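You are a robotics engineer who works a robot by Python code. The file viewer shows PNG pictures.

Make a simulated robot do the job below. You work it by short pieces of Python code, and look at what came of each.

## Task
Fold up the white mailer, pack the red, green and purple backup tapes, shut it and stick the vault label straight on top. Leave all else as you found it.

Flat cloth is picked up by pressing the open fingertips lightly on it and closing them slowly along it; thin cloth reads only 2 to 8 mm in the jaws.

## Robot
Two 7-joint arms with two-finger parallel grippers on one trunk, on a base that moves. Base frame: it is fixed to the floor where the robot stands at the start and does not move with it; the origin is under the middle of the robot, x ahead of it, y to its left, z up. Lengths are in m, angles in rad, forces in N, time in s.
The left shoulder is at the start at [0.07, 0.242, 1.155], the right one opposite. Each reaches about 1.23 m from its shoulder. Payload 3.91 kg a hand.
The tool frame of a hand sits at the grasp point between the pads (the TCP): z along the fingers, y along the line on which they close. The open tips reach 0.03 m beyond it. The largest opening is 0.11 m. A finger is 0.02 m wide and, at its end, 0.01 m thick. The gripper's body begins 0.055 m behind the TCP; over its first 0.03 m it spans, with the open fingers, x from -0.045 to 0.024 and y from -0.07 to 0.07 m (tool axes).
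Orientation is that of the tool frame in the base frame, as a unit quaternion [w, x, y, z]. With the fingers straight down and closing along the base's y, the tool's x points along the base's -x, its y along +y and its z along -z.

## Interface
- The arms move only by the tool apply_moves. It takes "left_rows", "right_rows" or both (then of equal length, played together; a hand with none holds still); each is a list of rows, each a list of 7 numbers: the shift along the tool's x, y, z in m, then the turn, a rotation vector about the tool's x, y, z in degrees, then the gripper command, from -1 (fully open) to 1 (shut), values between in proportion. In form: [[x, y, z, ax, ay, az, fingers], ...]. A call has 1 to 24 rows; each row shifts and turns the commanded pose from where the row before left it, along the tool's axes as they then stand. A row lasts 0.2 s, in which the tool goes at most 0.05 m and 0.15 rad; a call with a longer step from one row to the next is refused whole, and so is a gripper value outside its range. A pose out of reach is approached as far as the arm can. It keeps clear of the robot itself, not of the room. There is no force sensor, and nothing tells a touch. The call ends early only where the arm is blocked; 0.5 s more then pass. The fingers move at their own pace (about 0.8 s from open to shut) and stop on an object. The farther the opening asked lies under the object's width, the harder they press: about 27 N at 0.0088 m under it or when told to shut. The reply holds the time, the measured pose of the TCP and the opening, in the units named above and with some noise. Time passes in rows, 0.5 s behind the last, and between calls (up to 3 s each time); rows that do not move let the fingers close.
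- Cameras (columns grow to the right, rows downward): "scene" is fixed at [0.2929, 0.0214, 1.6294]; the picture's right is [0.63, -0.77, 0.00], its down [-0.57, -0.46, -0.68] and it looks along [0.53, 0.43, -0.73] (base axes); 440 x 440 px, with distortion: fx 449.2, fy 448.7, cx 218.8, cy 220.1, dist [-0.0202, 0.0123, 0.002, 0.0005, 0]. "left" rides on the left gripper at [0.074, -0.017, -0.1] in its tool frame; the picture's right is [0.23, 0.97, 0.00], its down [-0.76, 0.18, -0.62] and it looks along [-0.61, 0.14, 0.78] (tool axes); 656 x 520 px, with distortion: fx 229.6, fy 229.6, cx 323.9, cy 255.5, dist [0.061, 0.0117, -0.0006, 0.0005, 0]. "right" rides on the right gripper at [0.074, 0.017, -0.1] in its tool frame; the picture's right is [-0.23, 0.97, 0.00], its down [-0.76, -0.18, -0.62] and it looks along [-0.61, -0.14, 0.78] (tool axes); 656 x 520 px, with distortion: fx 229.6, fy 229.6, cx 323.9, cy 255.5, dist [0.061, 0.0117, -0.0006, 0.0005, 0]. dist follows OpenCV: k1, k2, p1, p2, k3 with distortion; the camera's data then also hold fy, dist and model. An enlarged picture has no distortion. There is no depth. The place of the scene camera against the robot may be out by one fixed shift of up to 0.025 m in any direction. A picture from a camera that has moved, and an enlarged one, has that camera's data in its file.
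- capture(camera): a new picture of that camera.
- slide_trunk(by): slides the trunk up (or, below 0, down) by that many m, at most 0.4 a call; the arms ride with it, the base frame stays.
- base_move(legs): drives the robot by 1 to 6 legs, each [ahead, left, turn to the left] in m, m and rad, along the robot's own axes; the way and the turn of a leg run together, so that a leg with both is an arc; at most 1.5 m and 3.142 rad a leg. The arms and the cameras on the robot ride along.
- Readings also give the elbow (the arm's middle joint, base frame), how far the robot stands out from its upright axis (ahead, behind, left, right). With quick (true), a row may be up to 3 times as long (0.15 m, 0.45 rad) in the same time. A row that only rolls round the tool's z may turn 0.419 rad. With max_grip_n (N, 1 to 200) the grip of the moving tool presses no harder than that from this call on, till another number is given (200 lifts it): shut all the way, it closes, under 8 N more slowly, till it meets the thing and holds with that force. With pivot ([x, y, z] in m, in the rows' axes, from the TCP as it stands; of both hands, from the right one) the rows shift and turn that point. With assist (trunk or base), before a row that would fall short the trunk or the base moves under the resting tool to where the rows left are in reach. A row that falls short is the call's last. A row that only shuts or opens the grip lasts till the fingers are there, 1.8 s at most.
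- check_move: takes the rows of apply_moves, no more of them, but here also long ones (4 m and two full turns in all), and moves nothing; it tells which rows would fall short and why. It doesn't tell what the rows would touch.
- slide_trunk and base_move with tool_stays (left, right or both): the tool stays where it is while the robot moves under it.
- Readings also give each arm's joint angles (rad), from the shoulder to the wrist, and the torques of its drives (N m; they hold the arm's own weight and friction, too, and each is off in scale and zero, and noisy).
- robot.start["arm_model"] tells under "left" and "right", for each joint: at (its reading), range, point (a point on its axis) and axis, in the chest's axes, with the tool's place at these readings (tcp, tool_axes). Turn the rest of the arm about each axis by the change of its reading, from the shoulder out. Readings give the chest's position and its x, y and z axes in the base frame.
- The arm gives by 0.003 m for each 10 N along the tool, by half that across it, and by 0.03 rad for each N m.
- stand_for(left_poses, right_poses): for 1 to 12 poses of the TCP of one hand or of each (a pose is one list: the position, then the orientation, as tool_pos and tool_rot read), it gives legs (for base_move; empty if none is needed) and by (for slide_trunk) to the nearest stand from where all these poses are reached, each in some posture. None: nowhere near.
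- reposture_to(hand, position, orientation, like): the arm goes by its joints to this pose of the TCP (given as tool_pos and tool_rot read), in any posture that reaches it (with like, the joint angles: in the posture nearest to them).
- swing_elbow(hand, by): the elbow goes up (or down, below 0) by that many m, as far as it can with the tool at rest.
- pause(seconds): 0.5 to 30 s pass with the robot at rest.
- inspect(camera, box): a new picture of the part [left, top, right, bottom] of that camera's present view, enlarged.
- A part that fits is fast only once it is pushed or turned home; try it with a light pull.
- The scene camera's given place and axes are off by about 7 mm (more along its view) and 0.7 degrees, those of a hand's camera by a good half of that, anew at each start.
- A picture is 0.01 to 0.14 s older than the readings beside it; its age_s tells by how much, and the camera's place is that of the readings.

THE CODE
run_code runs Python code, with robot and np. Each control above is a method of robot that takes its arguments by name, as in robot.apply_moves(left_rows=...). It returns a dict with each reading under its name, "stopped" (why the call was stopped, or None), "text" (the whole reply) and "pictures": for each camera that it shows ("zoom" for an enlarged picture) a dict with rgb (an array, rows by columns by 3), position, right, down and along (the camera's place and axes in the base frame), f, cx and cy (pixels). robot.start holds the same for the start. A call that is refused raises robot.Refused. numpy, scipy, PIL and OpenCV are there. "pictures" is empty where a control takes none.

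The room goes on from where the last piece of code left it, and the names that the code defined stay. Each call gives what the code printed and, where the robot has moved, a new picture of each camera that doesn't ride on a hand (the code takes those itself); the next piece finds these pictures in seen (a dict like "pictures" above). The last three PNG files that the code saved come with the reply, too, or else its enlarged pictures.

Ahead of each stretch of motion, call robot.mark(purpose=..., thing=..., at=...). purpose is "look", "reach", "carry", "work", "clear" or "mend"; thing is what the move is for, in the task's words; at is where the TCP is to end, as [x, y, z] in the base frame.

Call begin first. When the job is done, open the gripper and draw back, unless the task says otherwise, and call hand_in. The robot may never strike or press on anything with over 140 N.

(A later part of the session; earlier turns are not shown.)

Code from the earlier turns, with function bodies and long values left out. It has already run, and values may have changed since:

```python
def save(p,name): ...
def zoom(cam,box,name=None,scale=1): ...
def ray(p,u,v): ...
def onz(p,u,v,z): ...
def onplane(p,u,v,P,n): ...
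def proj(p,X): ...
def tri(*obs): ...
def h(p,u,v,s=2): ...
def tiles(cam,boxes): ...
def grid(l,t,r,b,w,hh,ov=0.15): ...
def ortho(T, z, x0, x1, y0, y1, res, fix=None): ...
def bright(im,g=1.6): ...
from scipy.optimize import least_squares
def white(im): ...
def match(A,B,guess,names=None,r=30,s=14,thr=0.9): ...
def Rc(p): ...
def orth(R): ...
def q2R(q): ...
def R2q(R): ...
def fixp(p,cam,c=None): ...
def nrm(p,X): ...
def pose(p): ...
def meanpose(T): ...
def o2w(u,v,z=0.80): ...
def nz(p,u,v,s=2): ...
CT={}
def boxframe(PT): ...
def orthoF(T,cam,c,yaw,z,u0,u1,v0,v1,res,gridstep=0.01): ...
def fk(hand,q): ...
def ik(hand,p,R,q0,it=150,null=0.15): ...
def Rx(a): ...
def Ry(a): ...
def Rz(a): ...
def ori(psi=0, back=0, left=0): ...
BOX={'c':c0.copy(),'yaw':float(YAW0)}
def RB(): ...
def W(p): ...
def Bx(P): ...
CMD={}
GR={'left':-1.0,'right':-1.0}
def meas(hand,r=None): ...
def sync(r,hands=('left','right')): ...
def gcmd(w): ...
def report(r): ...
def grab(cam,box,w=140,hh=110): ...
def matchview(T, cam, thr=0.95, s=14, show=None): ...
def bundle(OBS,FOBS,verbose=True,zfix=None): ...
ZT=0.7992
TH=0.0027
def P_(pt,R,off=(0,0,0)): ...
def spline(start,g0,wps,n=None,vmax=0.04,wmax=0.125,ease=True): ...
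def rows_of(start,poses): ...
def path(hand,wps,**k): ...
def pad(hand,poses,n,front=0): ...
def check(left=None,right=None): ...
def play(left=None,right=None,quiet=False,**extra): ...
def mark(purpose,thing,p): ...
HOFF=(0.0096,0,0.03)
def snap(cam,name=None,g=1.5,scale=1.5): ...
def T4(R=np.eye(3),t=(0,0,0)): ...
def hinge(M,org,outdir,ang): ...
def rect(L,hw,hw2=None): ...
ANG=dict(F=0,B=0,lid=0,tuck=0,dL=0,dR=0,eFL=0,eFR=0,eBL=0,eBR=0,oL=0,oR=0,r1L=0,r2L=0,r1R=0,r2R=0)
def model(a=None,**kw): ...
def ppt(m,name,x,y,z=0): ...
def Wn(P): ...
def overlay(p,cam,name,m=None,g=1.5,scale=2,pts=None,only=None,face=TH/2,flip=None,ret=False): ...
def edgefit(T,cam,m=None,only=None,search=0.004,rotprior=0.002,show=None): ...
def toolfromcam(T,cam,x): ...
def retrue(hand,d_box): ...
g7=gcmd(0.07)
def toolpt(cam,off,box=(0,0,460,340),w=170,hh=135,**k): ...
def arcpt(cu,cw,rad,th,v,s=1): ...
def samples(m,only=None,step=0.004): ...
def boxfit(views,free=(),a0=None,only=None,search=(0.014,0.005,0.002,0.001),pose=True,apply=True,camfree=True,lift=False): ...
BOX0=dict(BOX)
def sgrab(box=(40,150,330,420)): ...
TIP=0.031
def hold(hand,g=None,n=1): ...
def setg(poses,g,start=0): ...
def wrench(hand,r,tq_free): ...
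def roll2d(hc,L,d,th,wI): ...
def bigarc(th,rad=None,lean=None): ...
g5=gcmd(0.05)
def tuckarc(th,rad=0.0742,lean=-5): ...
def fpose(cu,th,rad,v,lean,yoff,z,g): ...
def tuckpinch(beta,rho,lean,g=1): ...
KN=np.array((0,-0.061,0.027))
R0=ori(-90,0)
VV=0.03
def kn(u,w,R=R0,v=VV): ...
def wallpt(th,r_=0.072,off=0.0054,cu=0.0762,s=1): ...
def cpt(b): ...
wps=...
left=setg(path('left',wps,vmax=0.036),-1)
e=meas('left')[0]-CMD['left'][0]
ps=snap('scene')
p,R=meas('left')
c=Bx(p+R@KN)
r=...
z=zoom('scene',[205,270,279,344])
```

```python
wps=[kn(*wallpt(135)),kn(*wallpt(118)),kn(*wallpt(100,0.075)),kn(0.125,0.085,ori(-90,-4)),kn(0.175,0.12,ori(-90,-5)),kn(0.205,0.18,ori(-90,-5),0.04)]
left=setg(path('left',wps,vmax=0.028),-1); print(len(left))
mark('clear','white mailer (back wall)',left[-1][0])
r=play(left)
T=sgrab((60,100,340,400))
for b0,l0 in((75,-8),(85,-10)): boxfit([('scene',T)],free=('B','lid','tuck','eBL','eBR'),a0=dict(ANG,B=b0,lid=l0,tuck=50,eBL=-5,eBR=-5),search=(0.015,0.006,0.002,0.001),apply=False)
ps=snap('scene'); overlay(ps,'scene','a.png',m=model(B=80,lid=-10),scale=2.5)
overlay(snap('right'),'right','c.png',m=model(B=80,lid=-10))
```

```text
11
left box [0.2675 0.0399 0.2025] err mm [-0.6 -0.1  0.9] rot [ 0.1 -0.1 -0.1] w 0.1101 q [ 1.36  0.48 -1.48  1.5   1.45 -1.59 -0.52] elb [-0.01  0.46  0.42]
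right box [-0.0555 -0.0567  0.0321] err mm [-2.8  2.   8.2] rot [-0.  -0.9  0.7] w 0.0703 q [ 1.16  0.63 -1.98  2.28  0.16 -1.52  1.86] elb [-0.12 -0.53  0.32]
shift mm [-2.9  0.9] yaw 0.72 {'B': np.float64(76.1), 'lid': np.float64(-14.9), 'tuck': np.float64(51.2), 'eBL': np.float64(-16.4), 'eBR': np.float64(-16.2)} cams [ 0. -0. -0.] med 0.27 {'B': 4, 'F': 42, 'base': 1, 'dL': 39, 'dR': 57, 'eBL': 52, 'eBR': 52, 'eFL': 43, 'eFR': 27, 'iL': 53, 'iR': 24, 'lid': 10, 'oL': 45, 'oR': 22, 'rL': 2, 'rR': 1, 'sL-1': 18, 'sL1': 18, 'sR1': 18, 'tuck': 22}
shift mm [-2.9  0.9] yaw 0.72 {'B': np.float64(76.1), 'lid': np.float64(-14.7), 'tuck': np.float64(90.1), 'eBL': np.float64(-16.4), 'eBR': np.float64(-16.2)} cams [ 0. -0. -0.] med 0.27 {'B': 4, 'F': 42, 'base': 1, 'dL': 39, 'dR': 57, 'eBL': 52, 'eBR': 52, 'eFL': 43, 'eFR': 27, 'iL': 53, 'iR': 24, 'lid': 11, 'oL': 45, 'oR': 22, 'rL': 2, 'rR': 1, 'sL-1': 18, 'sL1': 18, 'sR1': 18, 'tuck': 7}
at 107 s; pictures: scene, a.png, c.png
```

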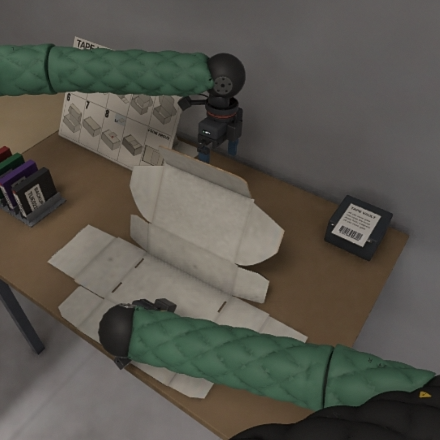

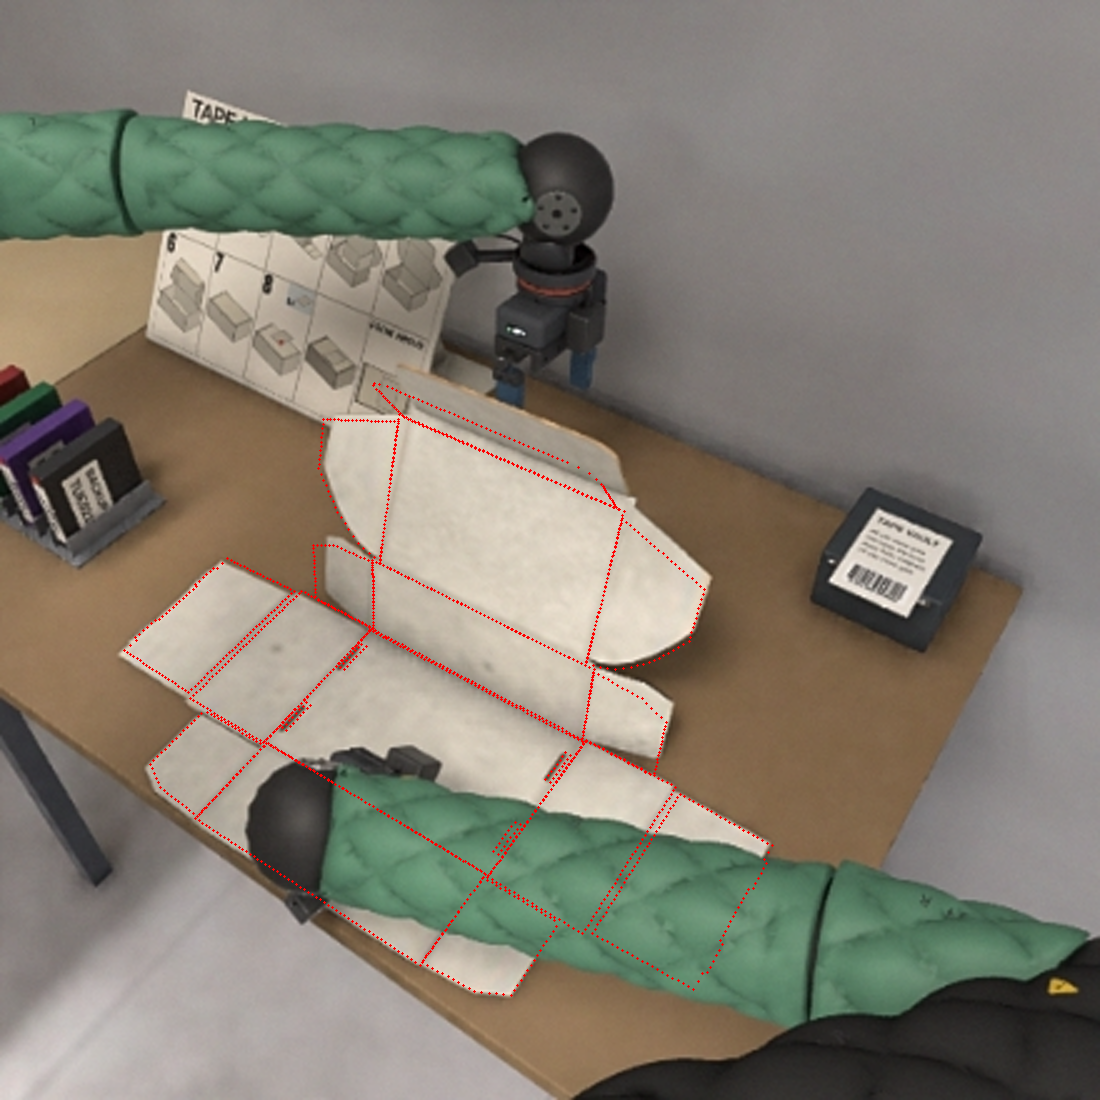

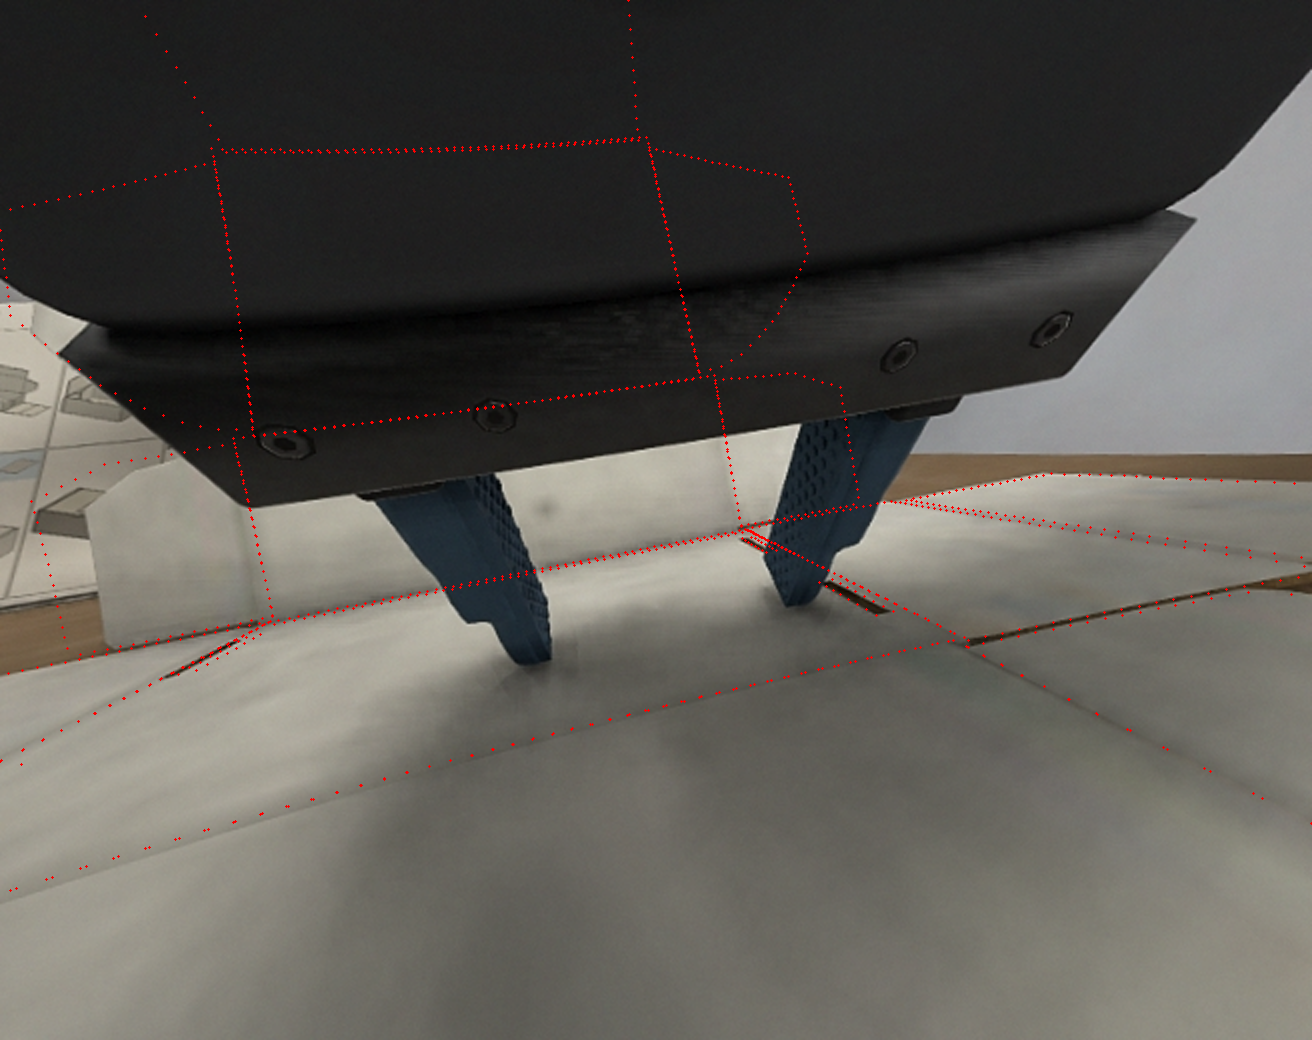

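```python
boxfit([('scene',T)],free=('B','lid','eBL','eBR'),a0=dict(ANG,B=76,lid=-15,tuck=45,eBL=-16,eBR=-16),only=[k for k in model() if k!='tuck'],search=(0.006,0.002,0.001))
from matplotlib.path import Path as MPath
def boxpts(x,y,z,st=0.006):
    g=[np.linspace(a,b,max(2,int(abs(b-a)/st)+1)) for a,b in(x,y,z)]; G=np.stack(np.meshgrid(*g,indexing='ij'),-1)
    m=np.zeros(G.shape[:3],bool); m[[0,-1]]=1;m[:,[0,-1]]=1;m[:,:,[0,-1]]=1; return G[m]
def handpts(hand,w):
    sg=-1 if hand=='left' else 1; P={}
    for s,nm in((1,'f+'),(-1,'f-')):
        P[nm]=np.r_[boxpts((-.01,.01),(s*w/2,s*(w/2+.01)),(.008,TIP),.004),boxpts((-.011,.011),(s*w/2,s*(w/2+.0145)),(-.042,.008),.005),boxpts((-.014,.014),(s*w/2,s*(w/2+.016)),(-.055,-.042),.005)]
    P['body']=np.r_[boxpts((-.024,.024),(-.067,.067),(-.105,-.055)),boxpts((-.045,-.024),(-.02,.02),(-.1,-.055))]
    a=np.linspace(0,2*np.pi,36); P['wrist']=np.r_[np.concatenate([np.c_[.038*np.cos(a),.038*np.sin(a),np.full(36,z)] for z in np.arange(-.15,-.1,.008)]),np.concatenate([np.c_[.043*np.sin(t)*np.cos(a),.043*np.sin(t)*np.sin(a),np.full(36,-.19+.043*np.cos(t))] for t in np.linspace(0.1,3.1,14)])]
    c=CT[hand]; B=boxpts((-.021,.021),(-.021,.021),(-.024,0))@Rc(c).T+c['position']; P['cam']=np.r_[B,np.linspace([.035,0,-.125],c['position']-.02*c['along'],10)]
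    return P
def paneldist(X,m,skip=()):
    best=(9,None)
    for k,(M,poly) in m.items():
        if k[0]=='s' or k in skip: continue
        L=(X-M[:3,3])@M[:3,:3]; A=np.array(poly); ins=MPath(A).contains_points(L[:,:2]); d2=np.full(len(L),9.)
        for a_,b in zip(A,np.roll(A,-1,0)):
            t=np.clip(((L[:,:2]-a_)@(b-a_))/((b-a_)@(b-a_)),0,1); d2=np.minimum(d2,np.linalg.norm(L[:,:2]-a_-t[:,None]*(b-a_),axis=1))
        d2[ins]=0; d=np.hypot(d2,np.maximum(np.abs(L[:,2])-TH/2,0)).min()
        if d<best[0]: best=(d,k)
    return best
from scipy.spatial import cKDTree
def hp(hand,pose): return {k:Bx(v@pose[1].T+pose[0]) for k,v in handpts(hand,(1-pose[2])*0.055).items()}
def B0(X): return (np.atleast_2d(X)@RB().T+np.r_[BOX['c'],0]-np.r_[BOX0['c'],0])@Rz(np.degrees(BOX0['yaw']))
def obstdist(X):
    Y=B0(X); out=[]
    def bd(lo,hi): return np.linalg.norm(np.maximum(np.maximum(np.array(lo)-Y,Y-np.array(hi)),0),axis=1).min()
    out.append((bd((-.06,.42,0),(.09,.65,.115)),'rack')); out.append((bd((.30,-.325,0),(.47,-.205,.065)),'disp'))
    Yc=Y.copy(); d=np.linalg.norm(np.c_[np.maximum(.257+.28*np.clip(Y[:,2],0,.31)-Y[:,0],0)*.96,np.maximum(.245-Y[:,1],0),np.maximum(Y[:,2]-.31,0)],axis=1).min(); out.append((d,'card'))
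    out.append((.48-Y[:,0].max(),'wall')); return min(out)
def clear(hand,poses,models=None,other=None,skip=(),every=1):
    oh='left' if hand=='right' else 'right'
    for i,ps in enumerate(poses):
        if i%every and i!=len(poses)-1: continue
        m=model() if models is None else (models[i] if isinstance(models,list) else models); P=hp(hand,ps); s=''
        o=(CMD[oh][0],CMD[oh][1],GR[oh]) if other is None else other[min(i,len(other)-1)]
        for k in('f+','f-','body','wrist','cam'):
            d,nm=paneldist(P[k],m,skip); s+=' %s:%s%d'%(k,nm,round(1000*d)) if d<0.02 else ''
        A=np.concatenate(list(P.values())); O=np.concatenate(list(hp(oh,o).values())); do=cKDTree(O).query(A)[0].min(); ob=obstdist(A)
        print(i,np.round(Bx(ps[0]),3),'low %d other %d %s %d |'%(1000*A[:,2].min(),1000*do,ob[1],1000*ob[0]),s)
def tipverts(w=0.0,fingers=(1,-1),r=0.002):
    return np.array([(x,s*y,TIP-r) for x in(-.01+r,.01-r) for s in fingers for y in(w/2+r,w/2+.01-r)]),r
def touch(m,name,x,y,R,side=-1,w=0.0,fingers=(1,-1),gap=0.0,g=None):
    "pose whose fingertip touches panel name at (x,y); side -1 = outer face"
    M=m[name][0]; n=side*M[:3,2]; V,r_=tipverts(w,fingers); d=(V@R.T)@n; wt=np.exp(-(d-d.min())/0.002); v=(wt@V)/wt.sum()
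    pt=ppt(m,name,x,y,0)+n*(TH/2+r_+gap+(v@R.T@n-d.min())); return (*P_(pt,R,v),gcmd(w) if g is None else g)
def earpose(nm,ang,wall,e,s,R,**k):
    sgn=-1 if nm in('eBL','eFR') else 1
    m=model(**{nm:ang,nm[1]:wall}); return touch(m,nm,e,sgn*s,R,**k),m
sch=[(-16,76,40,0,.016,.012),(-8,77,40,0,.016,0),(15,82,40,0,.016,0),(40,84,40,3,.018,0),(65,81,36,8,.020,0),(90,76,30,13,.020,0),(112,71,24,18,.020,0),(133,66,18,22,.018,0),(150,62,15,24,.018,0)]
E=[earpose('eBL',a,b,0.056,s,ori(-90,bk,lf),gap=gp) for a,b,lf,bk,s,gp in sch]
app=[(W((0.255,0.15,0.20)),RB()@ori(-90,-3,10),1),(W((0.215,0.245,0.15)),RB()@ori(-90,0,28),1),(W((0.15,0.235,0.075)),RB()@ori(-90,0,40),1)]
a1=setg(path('left',app+[E[0][0]]),1)
clear('left',a1); clear('left',[e[0] for e in E],[e[1] for e in E])
```

```text
shift mm [-2.9  0.9] yaw 0.72 {'B': np.float64(76.1), 'lid': np.float64(-14.7), 'eBL': np.float64(-16.4), 'eBR': np.float64(-16.2)} cams [ 0. -0. -0.] med 0.27 {'B': 4, 'F': 42, 'base': 1, 'dL': 39, 'dR': 57, 'eBL': 52, 'eBR': 52, 'eFL': 43, 'eFR': 27, 'iL': 53, 'iR': 24, 'lid': 11, 'oL': 45, 'oR': 22, 'rL': 2, 'rR': 1, 'sL-1': 18, 'sL1': 18, 'sR1': 18}
Traceback (most recent call last):
  File "code46", line 3, in <module>
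    from matplotlib.path import Path as MPath
ModuleNotFoundError: No module named 'matplotlib'
at 107 s; pictures: none, as the robot has not moved
```

```python
def inside(A,P):
    ins=np.zeros(len(P),bool)
    for a_,b in zip(A,np.roll(A,-1,0)):
        if a_[1]!=b[1]: ins^=((a_[1]>P[:,1])!=(b[1]>P[:,1]))&(P[:,0]<(b[0]-a_[0])*(P[:,1]-a_[1])/(b[1]-a_[1])+a_[0])
    return ins
def boxpts(x,y,z,st=0.006):
    g=[np.linspace(a,b,max(2,int(abs(b-a)/st)+1)) for a,b in(x,y,z)]; G=np.stack(np.meshgrid(*g,indexing='ij'),-1)
    m=np.zeros(G.shape[:3],bool); m[[0,-1]]=1;m[:,[0,-1]]=1;m[:,:,[0,-1]]=1; return G[m]
def handpts(hand,w):
    P={}
    for s,nm in((1,'f+'),(-1,'f-')):
        P[nm]=np.r_[boxpts((-.01,.01),(s*w/2,s*(w/2+.01)),(.008,TIP),.004),boxpts((-.011,.011),(s*w/2,s*(w/2+.0145)),(-.042,.008),.005),boxpts((-.014,.014),(s*w/2,s*(w/2+.016)),(-.055,-.042),.005)]
    P['body']=np.r_[boxpts((-.024,.024),(-.067,.067),(-.105,-.055)),boxpts((-.045,-.024),(-.02,.02),(-.1,-.055))]
    a=np.linspace(0,2*np.pi,36); P['wrist']=np.r_[np.concatenate([np.c_[.038*np.cos(a),.038*np.sin(a),np.full(36,z)] for z in np.arange(-.15,-.1,.008)]),np.concatenate([np.c_[.043*np.sin(t)*np.cos(a),.043*np.sin(t)*np.sin(a),np.full(36,-.19+.043*np.cos(t))] for t in np.linspace(0.1,3.1,14)])]
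    c=CT[hand]; B=boxpts((-.021,.021),(-.021,.021),(-.024,0))@Rc(c).T+c['position']; P['cam']=np.r_[B,np.linspace([.035,0,-.125],c['position']-.02*c['along'],10)]
    return P
def paneldist(X,m,skip=()):
    best=(9,None)
    for k,(M,poly) in m.items():
        if k[0]=='s' or k in skip: continue
        L=(X-M[:3,3])@M[:3,:3]; A=np.array(poly); ins=inside(A,L[:,:2]); d2=np.full(len(L),9.)
        for a_,b in zip(A,np.roll(A,-1,0)):
            t=np.clip(((L[:,:2]-a_)@(b-a_))/((b-a_)@(b-a_)),0,1); d2=np.minimum(d2,np.linalg.norm(L[:,:2]-a_-t[:,None]*(b-a_),axis=1))
        d2[ins]=0; d=np.hypot(d2,np.maximum(np.abs(L[:,2])-TH/2,0)).min()
        if d<best[0]: best=(d,k)
    return best
from scipy.spatial import cKDTree
def hp(hand,pose): return {k:Bx(v@pose[1].T+pose[0]) for k,v in handpts(hand,(1-pose[2])*0.055).items()}
def B0(X): return (np.atleast_2d(X)@RB().T+np.r_[BOX['c'],0]-np.r_[BOX0['c'],0])@Rz(np.degrees(BOX0['yaw']))
def obstdist(X):
    Y=B0(X); out=[]
    def bd(lo,hi): return np.linalg.norm(np.maximum(np.maximum(np.array(lo)-Y,Y-np.array(hi)),0),axis=1).min()
    out.append((bd((-.06,.42,0),(.09,.65,.115)),'rack')); out.append((bd((.30,-.325,0),(.47,-.205,.065)),'disp'))
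    d=np.linalg.norm(np.c_[np.maximum(.257+.28*np.clip(Y[:,2],0,.31)-Y[:,0],0)*.96,np.maximum(.245-Y[:,1],0),np.maximum(Y[:,2]-.31,0)],axis=1).min(); out.append((d,'card'))
    out.append((.48-Y[:,0].max(),'wall')); return min(out)
def clear(hand,poses,models=None,other=None,skip=(),every=1):
    oh='left' if hand=='right' else 'right'
    for i,ps in enumerate(poses):
        if i%every and i!=len(poses)-1: continue
        m=model() if models is None else (models[i] if isinstance(models,list) else models); P=hp(hand,ps); s=''
        o=(CMD[oh][0],CMD[oh][1],GR[oh]) if other is None else other[min(i,len(other)-1)]
        for k in('f+','f-','body','wrist','cam'):
            d,nm=paneldist(P[k],m,skip); s+=' %s:%s%d'%(k,nm,round(1000*d)) if d<0.02 else ''
        A=np.concatenate(list(P.values())); O=np.concatenate(list(hp(oh,o).values())); do=cKDTree(O).query(A)[0].min(); ob=obstdist(A)
        print(i,np.round(Bx(ps[0]),3),'low %d other %d %s %d |'%(1000*A[:,2].min(),1000*do,ob[1],1000*ob[0]),s)
def tipverts(w=0.0,fingers=(1,-1),r=0.002):
    return np.array([(x,s*y,TIP-r) for x in(-.01+r,.01-r) for s in fingers for y in(w/2+r,w/2+.01-r)]),r
def touch(m,name,x,y,R,side=-1,w=0.0,fingers=(1,-1),gap=0.0,g=None):
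    "pose whose fingertip touches panel name at (x,y); side -1 = outer face"
    M=m[name][0]; n=side*M[:3,2]; V,r_=tipverts(w,fingers); d=(V@R.T)@n; wt=np.exp(-(d-d.min())/0.002); v=(wt@V)/wt.sum()
    pt=ppt(m,name,x,y,0)+n*(TH/2+r_+gap+(v@R.T@n-d.min())); return (*P_(pt,R,v),gcmd(w) if g is None else g)
def earpose(nm,ang,wall,e,s,R,**k):
    sgn=-1 if nm in('eBL','eFR') else 1
    m=model(**{nm:ang,nm[1]:wall}); return touch(m,nm,e,sgn*s,R,**k),m
sch=[(-16,76,40,0,.016,.012),(-8,77,40,0,.016,0),(15,82,40,0,.016,0),(40,84,40,3,.018,0),(65,81,36,8,.020,0),(90,76,30,13,.020,0),(112,71,24,18,.020,0),(133,66,18,22,.018,0),(150,62,15,24,.018,0)]
E=[earpose('eBL',a,b,0.056,s,ori(-90,bk,lf),gap=gp) for a,b,lf,bk,s,gp in sch]
app=[(W((0.255,0.15,0.20)),RB()@ori(-90,-3,10),1),(W((0.215,0.245,0.15)),RB()@ori(-90,0,28),1),(W((0.15,0.235,0.075)),RB()@ori(-90,0,40),1)]
a1=setg(path('left',app+[E[0][0]]),1)
clear('left',a1); clear('left',[e[0] for e in E],[e[1] for e in E])
```

```text
0 [0.271 0.045 0.202] low 169 other 315 card 113 | 
1 [0.269 0.074 0.201] low 169 other 320 card 99 | 
2 [0.263 0.111 0.201] low 168 other 329 card 85 | 
3 [0.256 0.145 0.2  ] low 167 other 338 card 54 | 
4 [0.247 0.182 0.194] low 161 other 345 card 35 | 
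5 [0.236 0.219 0.177] low 144 other 351 card 43 | 
6 [0.22  0.243 0.156] low 123 other 350 card 53 | 
7 [0.199 0.246 0.132] low 100 other 332 rack 67 | 
8 [0.172 0.242 0.103] low 71 other 304 rack 30 | 
9 [0.15  0.235 0.075] low 44 other 279 rack 27 | 
10 [0.133 0.216 0.052] low 22 other 250 rack 44 |  f-:eBL15
11 [0.121 0.193 0.037] low 7 other 224 rack 67 |  f+:eBL11 f-:eBL0
12 [0.118 0.184 0.033] low 2 other 214 rack 76 |  f+:eBL6 f-:eBL0
0 [0.118 0.184 0.033] low 2 other 214 rack 76 |  f+:eBL7 f-:eBL0
1 [0.099 0.192 0.036] low 5 other 210 rack 69 |  f+:eBL0 f-:eBL0
2 [0.076 0.196 0.037] low 6 other 203 rack 66 |  f+:oL4 f-:eBL0
3 [0.051 0.188 0.04 ] low 9 other 186 rack 76 |  f+:eBL7 f-:eBL0
4 [0.033 0.169 0.048] low 16 other 164 rack 98 |  f+:eBL3 f-:eBL0
5 [0.022 0.143 0.055] low 22 other 134 rack 129 |  f+:eBL0 f-:eBL0
6 [0.02  0.119 0.059] low 24 other 102 rack 159 |  f+:eBL0 f-:eBL1
7 [0.027 0.098 0.057] low 22 other 75 rack 186 |  f+:eBL0 f-:eBL3
8 [0.039 0.085 0.054] low 19 other 62 rack 203 |  f+:eBL0 f-:eBL4
at 107 s; pictures: none, as the robot has not moved
```

```python
sch=[(-16,76,38,-16,.026,.010),(-6,78,38,-13,.026,0),(15,82,38,-8,.024,0),(40,84,37,-2,.022,0),(65,81,34,5,.021,0),(90,76,29,12,.020,0),(112,71,24,18,.020,0),(133,66,18,22,.018,0),(150,62,15,24,.018,0)]
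E=[earpose('eBL',a,b,0.056,s,ori(-90,bk,lf),gap=gp) for a,b,lf,bk,s,gp in sch]
app=[(W((0.25,0.145,0.185)),RB()@ori(-90,-3,10),1),(W((0.205,0.215,0.135)),RB()@ori(-90,-6,26),1),(W((0.15,0.21,0.075)),RB()@ori(-90,-13,36),1)]
a1=setg(path('left',app+[E[0][0]]),1)
clear('left',a1); clear('left',[e[0] for e in E],[e[1] for e in E])
left=setg(path('left',app+[e[0] for e in E],vmax=0.035,wmax=0.11),1); print(len(left)); check(left)
```

```text
0 [0.271 0.046 0.201] low 169 other 315 card 113 | 
1 [0.268 0.076 0.199] low 166 other 319 card 98 | 
2 [0.26  0.113 0.193] low 160 other 324 card 82 | 
3 [0.25  0.146 0.185] low 151 other 325 card 55 | 
4 [0.235 0.181 0.17 ] low 136 other 328 card 38 | 
5 [0.217 0.209 0.147] low 114 other 325 card 48 | 
6 [0.193 0.216 0.123] low 90 other 304 card 60 | 
7 [0.166 0.214 0.094] low 61 other 276 rack 58 | 
8 [0.144 0.206 0.066] low 34 other 249 rack 57 |  f-:eBL16 body:dL18
9 [0.13  0.189 0.047] low 15 other 224 rack 74 |  f+:eBL19 f-:eBL4 body:dL14
10 [0.126 0.182 0.041] low 9 other 216 rack 81 |  f+:eBL17 f-:eBL3 body:dL13
0 [0.126 0.182 0.041] low 9 other 216 rack 81 |  f+:eBL18 f-:eBL3 body:dL13
1 [0.105 0.19  0.045] low 13 other 212 rack 71 |  f+:eBL10 f-:eBL0 body:dL19
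2 [0.081 0.195 0.044] low 12 other 204 rack 67 |  f+:eBL9 f-:eBL0
3 [0.054 0.187 0.045] low 13 other 187 rack 77 |  f+:eBL6 f-:eBL0
4 [0.034 0.168 0.05 ] low 17 other 164 rack 99 |  f+:eBL3 f-:eBL0 body:dL19
5 [0.022 0.143 0.056] low 22 other 134 rack 130 |  f+:eBL0 f-:eBL0
6 [0.02  0.119 0.059] low 24 other 102 rack 159 |  f+:eBL0 f-:eBL1
7 [0.027 0.098 0.057] low 22 other 75 rack 186 |  f+:eBL0 f-:eBL3
8 [0.039 0.085 0.054] low 19 other 62 rack 203 |  f+:eBL0 f-:eBL4
22
every row is in reach
at 107 s; pictures: scene
```

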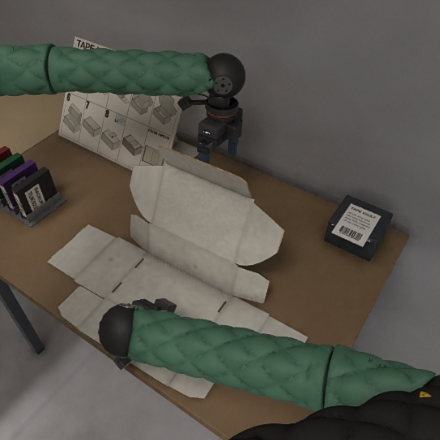

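```python
mark('work','white mailer (left rear ear)',left[-1][0])
r=play(left); print(r['left_joint torques'])
m=E[-1][1]
z=zoom('scene',[90,150,230,290]); overlay(z,'scene','a.png',m=m)
overlay(snap('left'),'left','b.png',m=m)
overlay(snap('right'),'right','c.png',m=m)
```

```text
left box [0.0378 0.0875 0.0522] err mm [-1.3  2.9 -1.4] rot [-0.2 -0.2  0.1] w 0.0001 q [ 0.87  0.82 -1.42  2.17  0.58 -1.22 -0.05] elb [-0.17  0.62  0.26]
right box [-0.0533 -0.0569  0.0321] err mm [-2.7  2.1  8.2] rot [-0.1 -0.9  0.7] w 0.0703 q [ 1.16  0.63 -1.98  2.27  0.17 -1.51  1.86] elb [-0.13 -0.53  0.32]
[34.87, 15.24, 11.02, 9.67, -0.03, -0.39, -0.29]
at 112 s; pictures: scene, a.png, b.png, c.png
```

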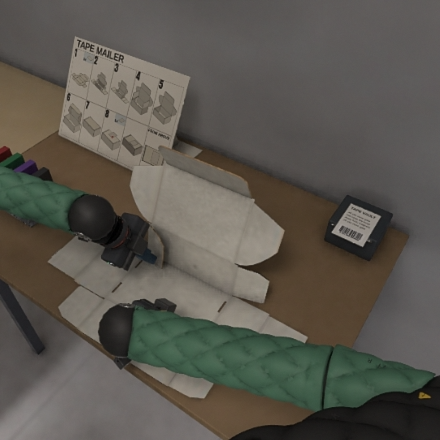

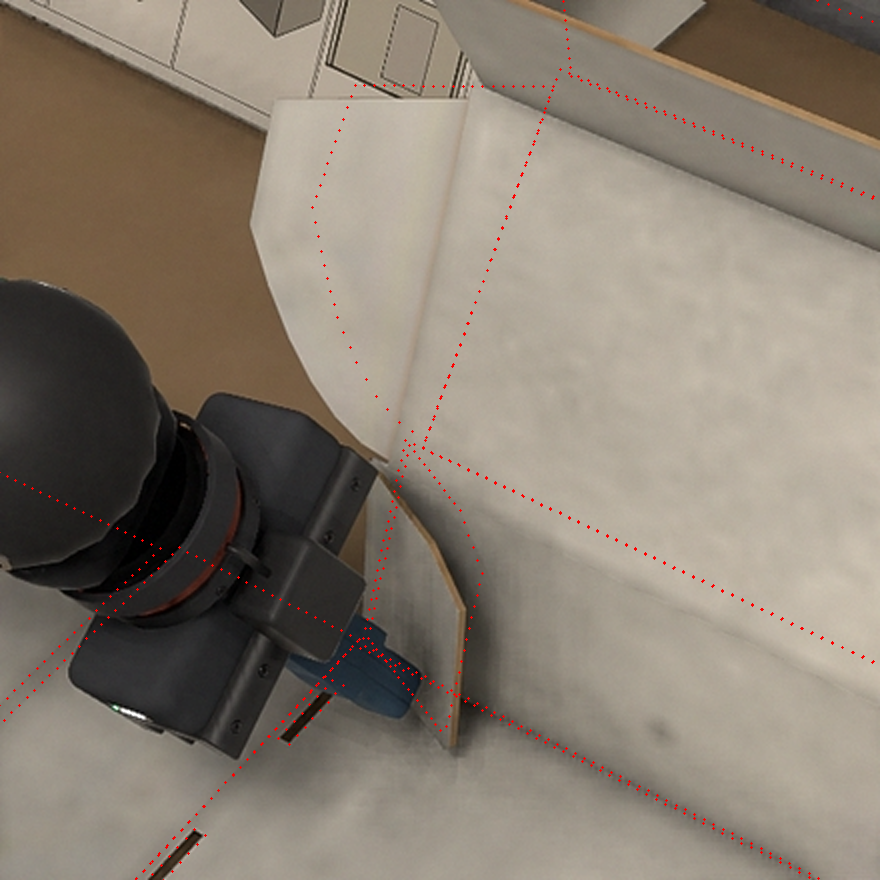

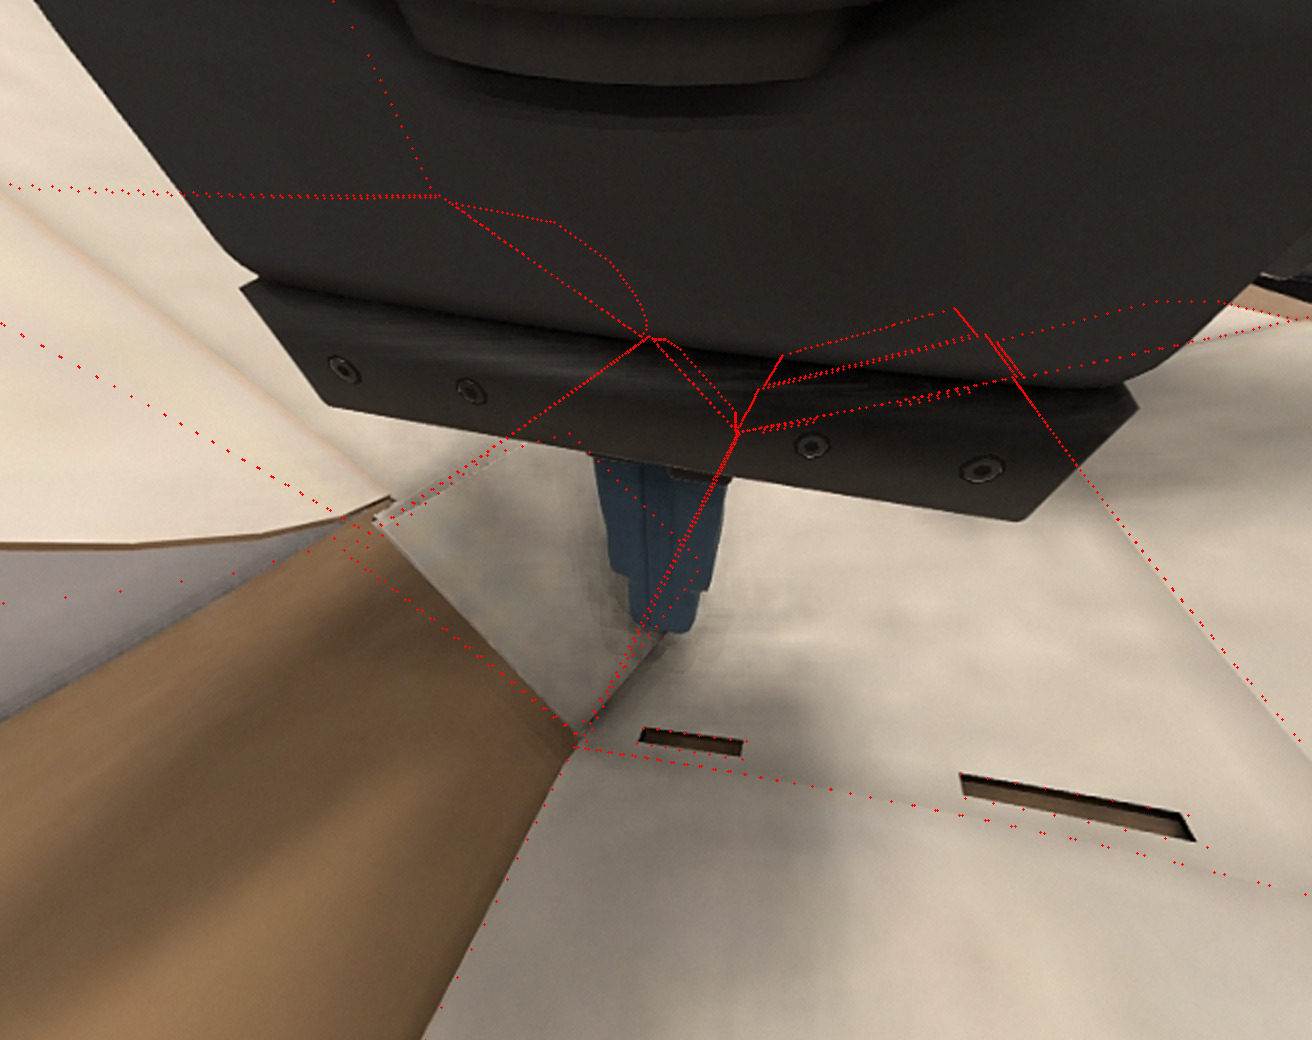

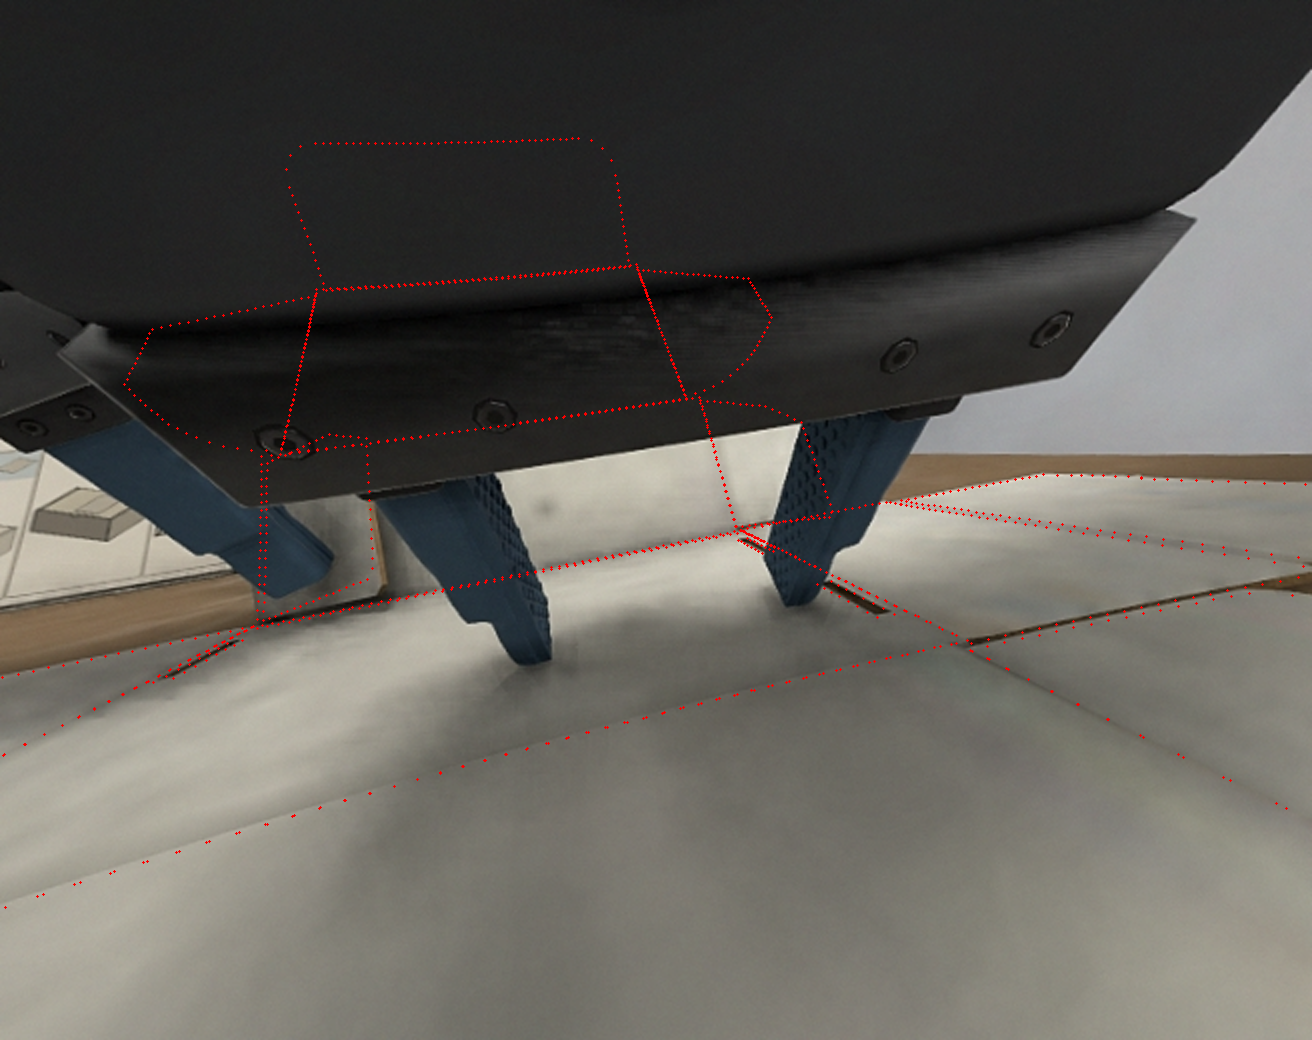

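```python
def ptfit(obs,free,a0=None,pose=False,apply=False):
    "obs: (cam,pic,panel,x,y,u,v[,scale,flip]) from displayed pictures"
    a0=dict(ANG if a0 is None else a0); c,yaw=BOX['c'].copy(),BOX['yaw']; R_=[]
    for o in obs:
        cam,p,k,x,y,u,v=o[:7]; sc=o[7] if len(o)>7 else 2; q=fixp(p,cam); hh,ww=p['rgb'].shape[:2]
        if (o[8] if len(o)>8 else q['down'][2]>0): u,v=ww*sc-1-u,hh*sc-1-v
        R_.append((k,x,y,*ray(q,(u+.5)/sc-.5,(v+.5)/sc-.5)))
    def res(z):
        m=model(a0,**dict(zip(free,z[3:]))); G=Rz(np.degrees(yaw+z[2])); out=[]
        for k,x,y,o,d in R_:
            X=G@ppt(m,k,x,y)+np.r_[c+z[:2],ZT]-o; out.append((X-d*(X@d))*1000)
        return np.r_[np.concatenate(out),z[:3]*(np.array([10,10,2]) if pose else 1e6),(z[3:]-[a0[k] for k in free])/100]
    s=least_squares(res,np.r_[0,0,0,[a0[k] for k in free]].astype(float),x_scale='jac'); z=s.x
    print({k:round(float(v),1) for k,v in zip(free,z[3:])},'shift',np.round(1000*RB()[:2,:2].T@z[:2],1),round(np.degrees(z[2]),2),'res mm',np.round(np.linalg.norm(s.fun[:3*len(obs)].reshape(-1,3),axis=1),1))
    if apply: ANG.update(a0); ANG.update({k:float(v) for k,v in zip(free,z[3:])}); BOX.update(c=c+z[:2],yaw=yaw+z[2])
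ptfit([('scene',z,'eBL',.0717,-.0074,453,745),('scene',z,'eBL',.0717,-.0712,461,607),('scene',z,'eBL',.0468,-.0834,434,540),('scene',z,'B',.0889,.1176,378,468)],('eBL','B'),dict(ANG,eBL=145))
```

```text
{'eBL': 155.0, 'B': 75.8} shift [-0. -0.] -0.0 res mm [0.6 0.6 0.9 4.1]
at 112 s; pictures: none, as the robot has not moved
```

```python
r=robot.pause(seconds=2.0)
ER=[earpose('eBL',a,76,0.056,s,ori(-90,bk,lf),gap=gp)[0] for a,lf,bk,s,gp in((133,18,22,.018,0),(112,22,18,.02,0),(90,24,14,.022,0),(70,22,11,.026,0.003))]
O5n=np.array((0,-0.025,TIP)); RF=ori(-90,5.5); VF=0.035
l1=setg(path('left',ER+[(*P_((-0.05,0.15,0.05),ori(-90,8,14),(0,0,TIP)),1)],vmax=0.03),1)
l2=setg(spline(l1[-1],g5,[(*P_((-0.15,0.075,0.04),ori(-90,6,4),O5n),g5),(*P_((-0.174,VF,0.012),RF,O5n),g5),(*P_((-0.173,VF,0.003),RF,O5n),g5)],n=10),g5)
RV=ori(0,0); OT=(0,0,TIP)
rr=path('right',[(*P_((-0.035,-0.06,0.018),ori(0,35),HOFF),g7),(*P_((0.022,-0.068,0.018),ori(0,4),OT),g7),(*P_((0.025,-0.068,TH-0.011),RV,OT),g7)],n=10)
left=l1+l2; right=hold('right',n=len(l1)-2)+rr
m=model(eBL=87)
clear('left',left[len(l1)-3:],m,other=pad('right',right,len(left))[len(l1)-3:]); clear('right',rr[-3:],m,other=left[-3:]); check(left,right)
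```

```text
0 [-0.003  0.162  0.074] low 39 other 139 rack 124 | 
1 [-0.039  0.159  0.078] low 44 other 123 rack 137 | 
2 [-0.054  0.157  0.08 ] low 46 other 119 rack 145 | 
3 [-0.059  0.154  0.08 ] low 42 other 116 rack 151 | 
4 [-0.072  0.142  0.08 ] low 42 other 104 rack 169 | 
5 [-0.088  0.126  0.079] low 42 other 88 rack 193 | 
6 [-0.103  0.11   0.077] low 41 other 82 rack 216 | 
7 [-0.117  0.094  0.076] low 40 other 77 rack 239 | 
8 [-0.128  0.078  0.073] low 38 other 66 rack 261 | 
9 [-0.14   0.057  0.067] low 32 other 59 rack 286 | 
10 [-0.15   0.039  0.054] low 19 other 42 rack 307 |  f-:F19
11 [-0.152  0.035  0.042] low 7 other 38 rack 311 |  f+:F11 f-:F11
12 [-0.151  0.035  0.036] low 2 other 38 rack 310 |  f+:F5 f-:F8
0 [ 0.019 -0.068  0.049] low 17 other 39 disp 284 |  f+:base15 f-:base15
1 [ 0.024 -0.068  0.032] low 0 other 37 disp 275 |  f+:base0 f-:base0
2 [ 0.025 -0.068  0.023] low -8 other 38 disp 273 |  f+:base0 f-:base0
every row is in reach
at 114 s; pictures: scene
```

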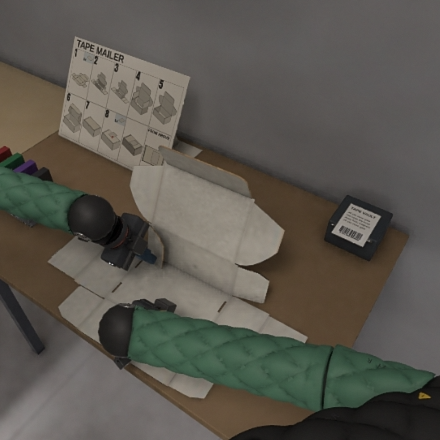

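```python
print('front edge in table frame',B0(np.array([[-0.165,0.04,0]])))
DR=-0.019; dW=RB()@np.array([DR,0,0])
def shifted(ps,d): return [(p+d,R,g) for p,R,g in ps]
l1=setg(path('left',ER+[(*P_((-0.05,0.15,0.05),ori(-90,8,14),(0,0,TIP)),1)],vmax=0.03),1)
g8=gcmd(0.08); O8n=np.array((0,-0.04,TIP-0.009)); RF=ori(-90,12); VF=0.045
l2=setg(spline(l1[-1],g8,shifted([(*P_((-0.155,0.085,0.055),ori(-90,10,4),O8n),g8),(*P_((-0.178,VF,0.028),RF,O8n),g8)],dW),n=11),g8)
p,R=CMD['right']; drag=[(p+dW*t,R,g7) for t in(0.3,0.75,1,1)]
rr=spline(drag[-1],g7,shifted([(*P_((-0.035,-0.06,0.018),ori(0,35),HOFF),g7),(*P_((0.024,-0.068,0.018),ori(0,4),OT),g7),(*P_((0.027,-0.068,TH-0.008),RV,OT),g7)],dW*0.92),n=10)
left=l1+l2; right=hold('right',n=len(l1)-3)+drag+rr
print(len(left),len(right))
mark('reach','white mailer (front wall)',left[-1][0])
r=play(left,right)
BOX['c']=BOX['c']+dW[:2]*0.9
T=sgrab((30,100,340,410)); ANG.update(eBL=87)
boxfit([('scene',T)],free=('B','lid','eBR'),only=[k for k in model() if k not in('tuck','eBL')],search=(0.008,0.003,0.001))
z=zoom('scene',[80,150,220,290]); overlay(z,'scene','a.png')
overlay(snap('left'),'left','b.png')
overlay(snap('right'),'right','c.png')
```

```text
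front edge in table frame [[-0.1845  0.0347  0.    ]]
19 19
left box [-0.1623  0.0474  0.0569] err mm [ 0.1  2.4 -0.9] rot [-0.1  0.  -0.1] w 0.0802 q [ 0.86  0.65 -1.6   2.4   0.64 -1.71  0.18] elb [-0.14  0.54  0.22]
right box [ 0.0083 -0.066   0.0349] err mm [-1.2  2.   9.2] rot [0.  0.1 0. ] w 0.0701 q [ 1.28  0.63 -1.82  2.01  1.16 -1.3   1.42] elb [-0.1  -0.53  0.38]
shift mm [4.2 0.5] yaw -0.7 {'B': np.float64(76.1), 'lid': np.float64(-16.1), 'eBR': np.float64(-15.7)} cams [-0. -0. -0.] med 0.19 {'B': 1, 'F': 41, 'base': 1, 'dL': 37, 'dR': 28, 'eBR': 24, 'eFR': 52, 'iL': 46, 'iR': 76, 'lid': 14, 'oL': 7, 'oR': 45, 'rL': 1, 'rR': 2, 'sL-1': 15, 'sL1': 18, 'sR-1': 18, 'sR1': 15}
at 118 s; pictures: scene, a.png, b.png, c.png
```

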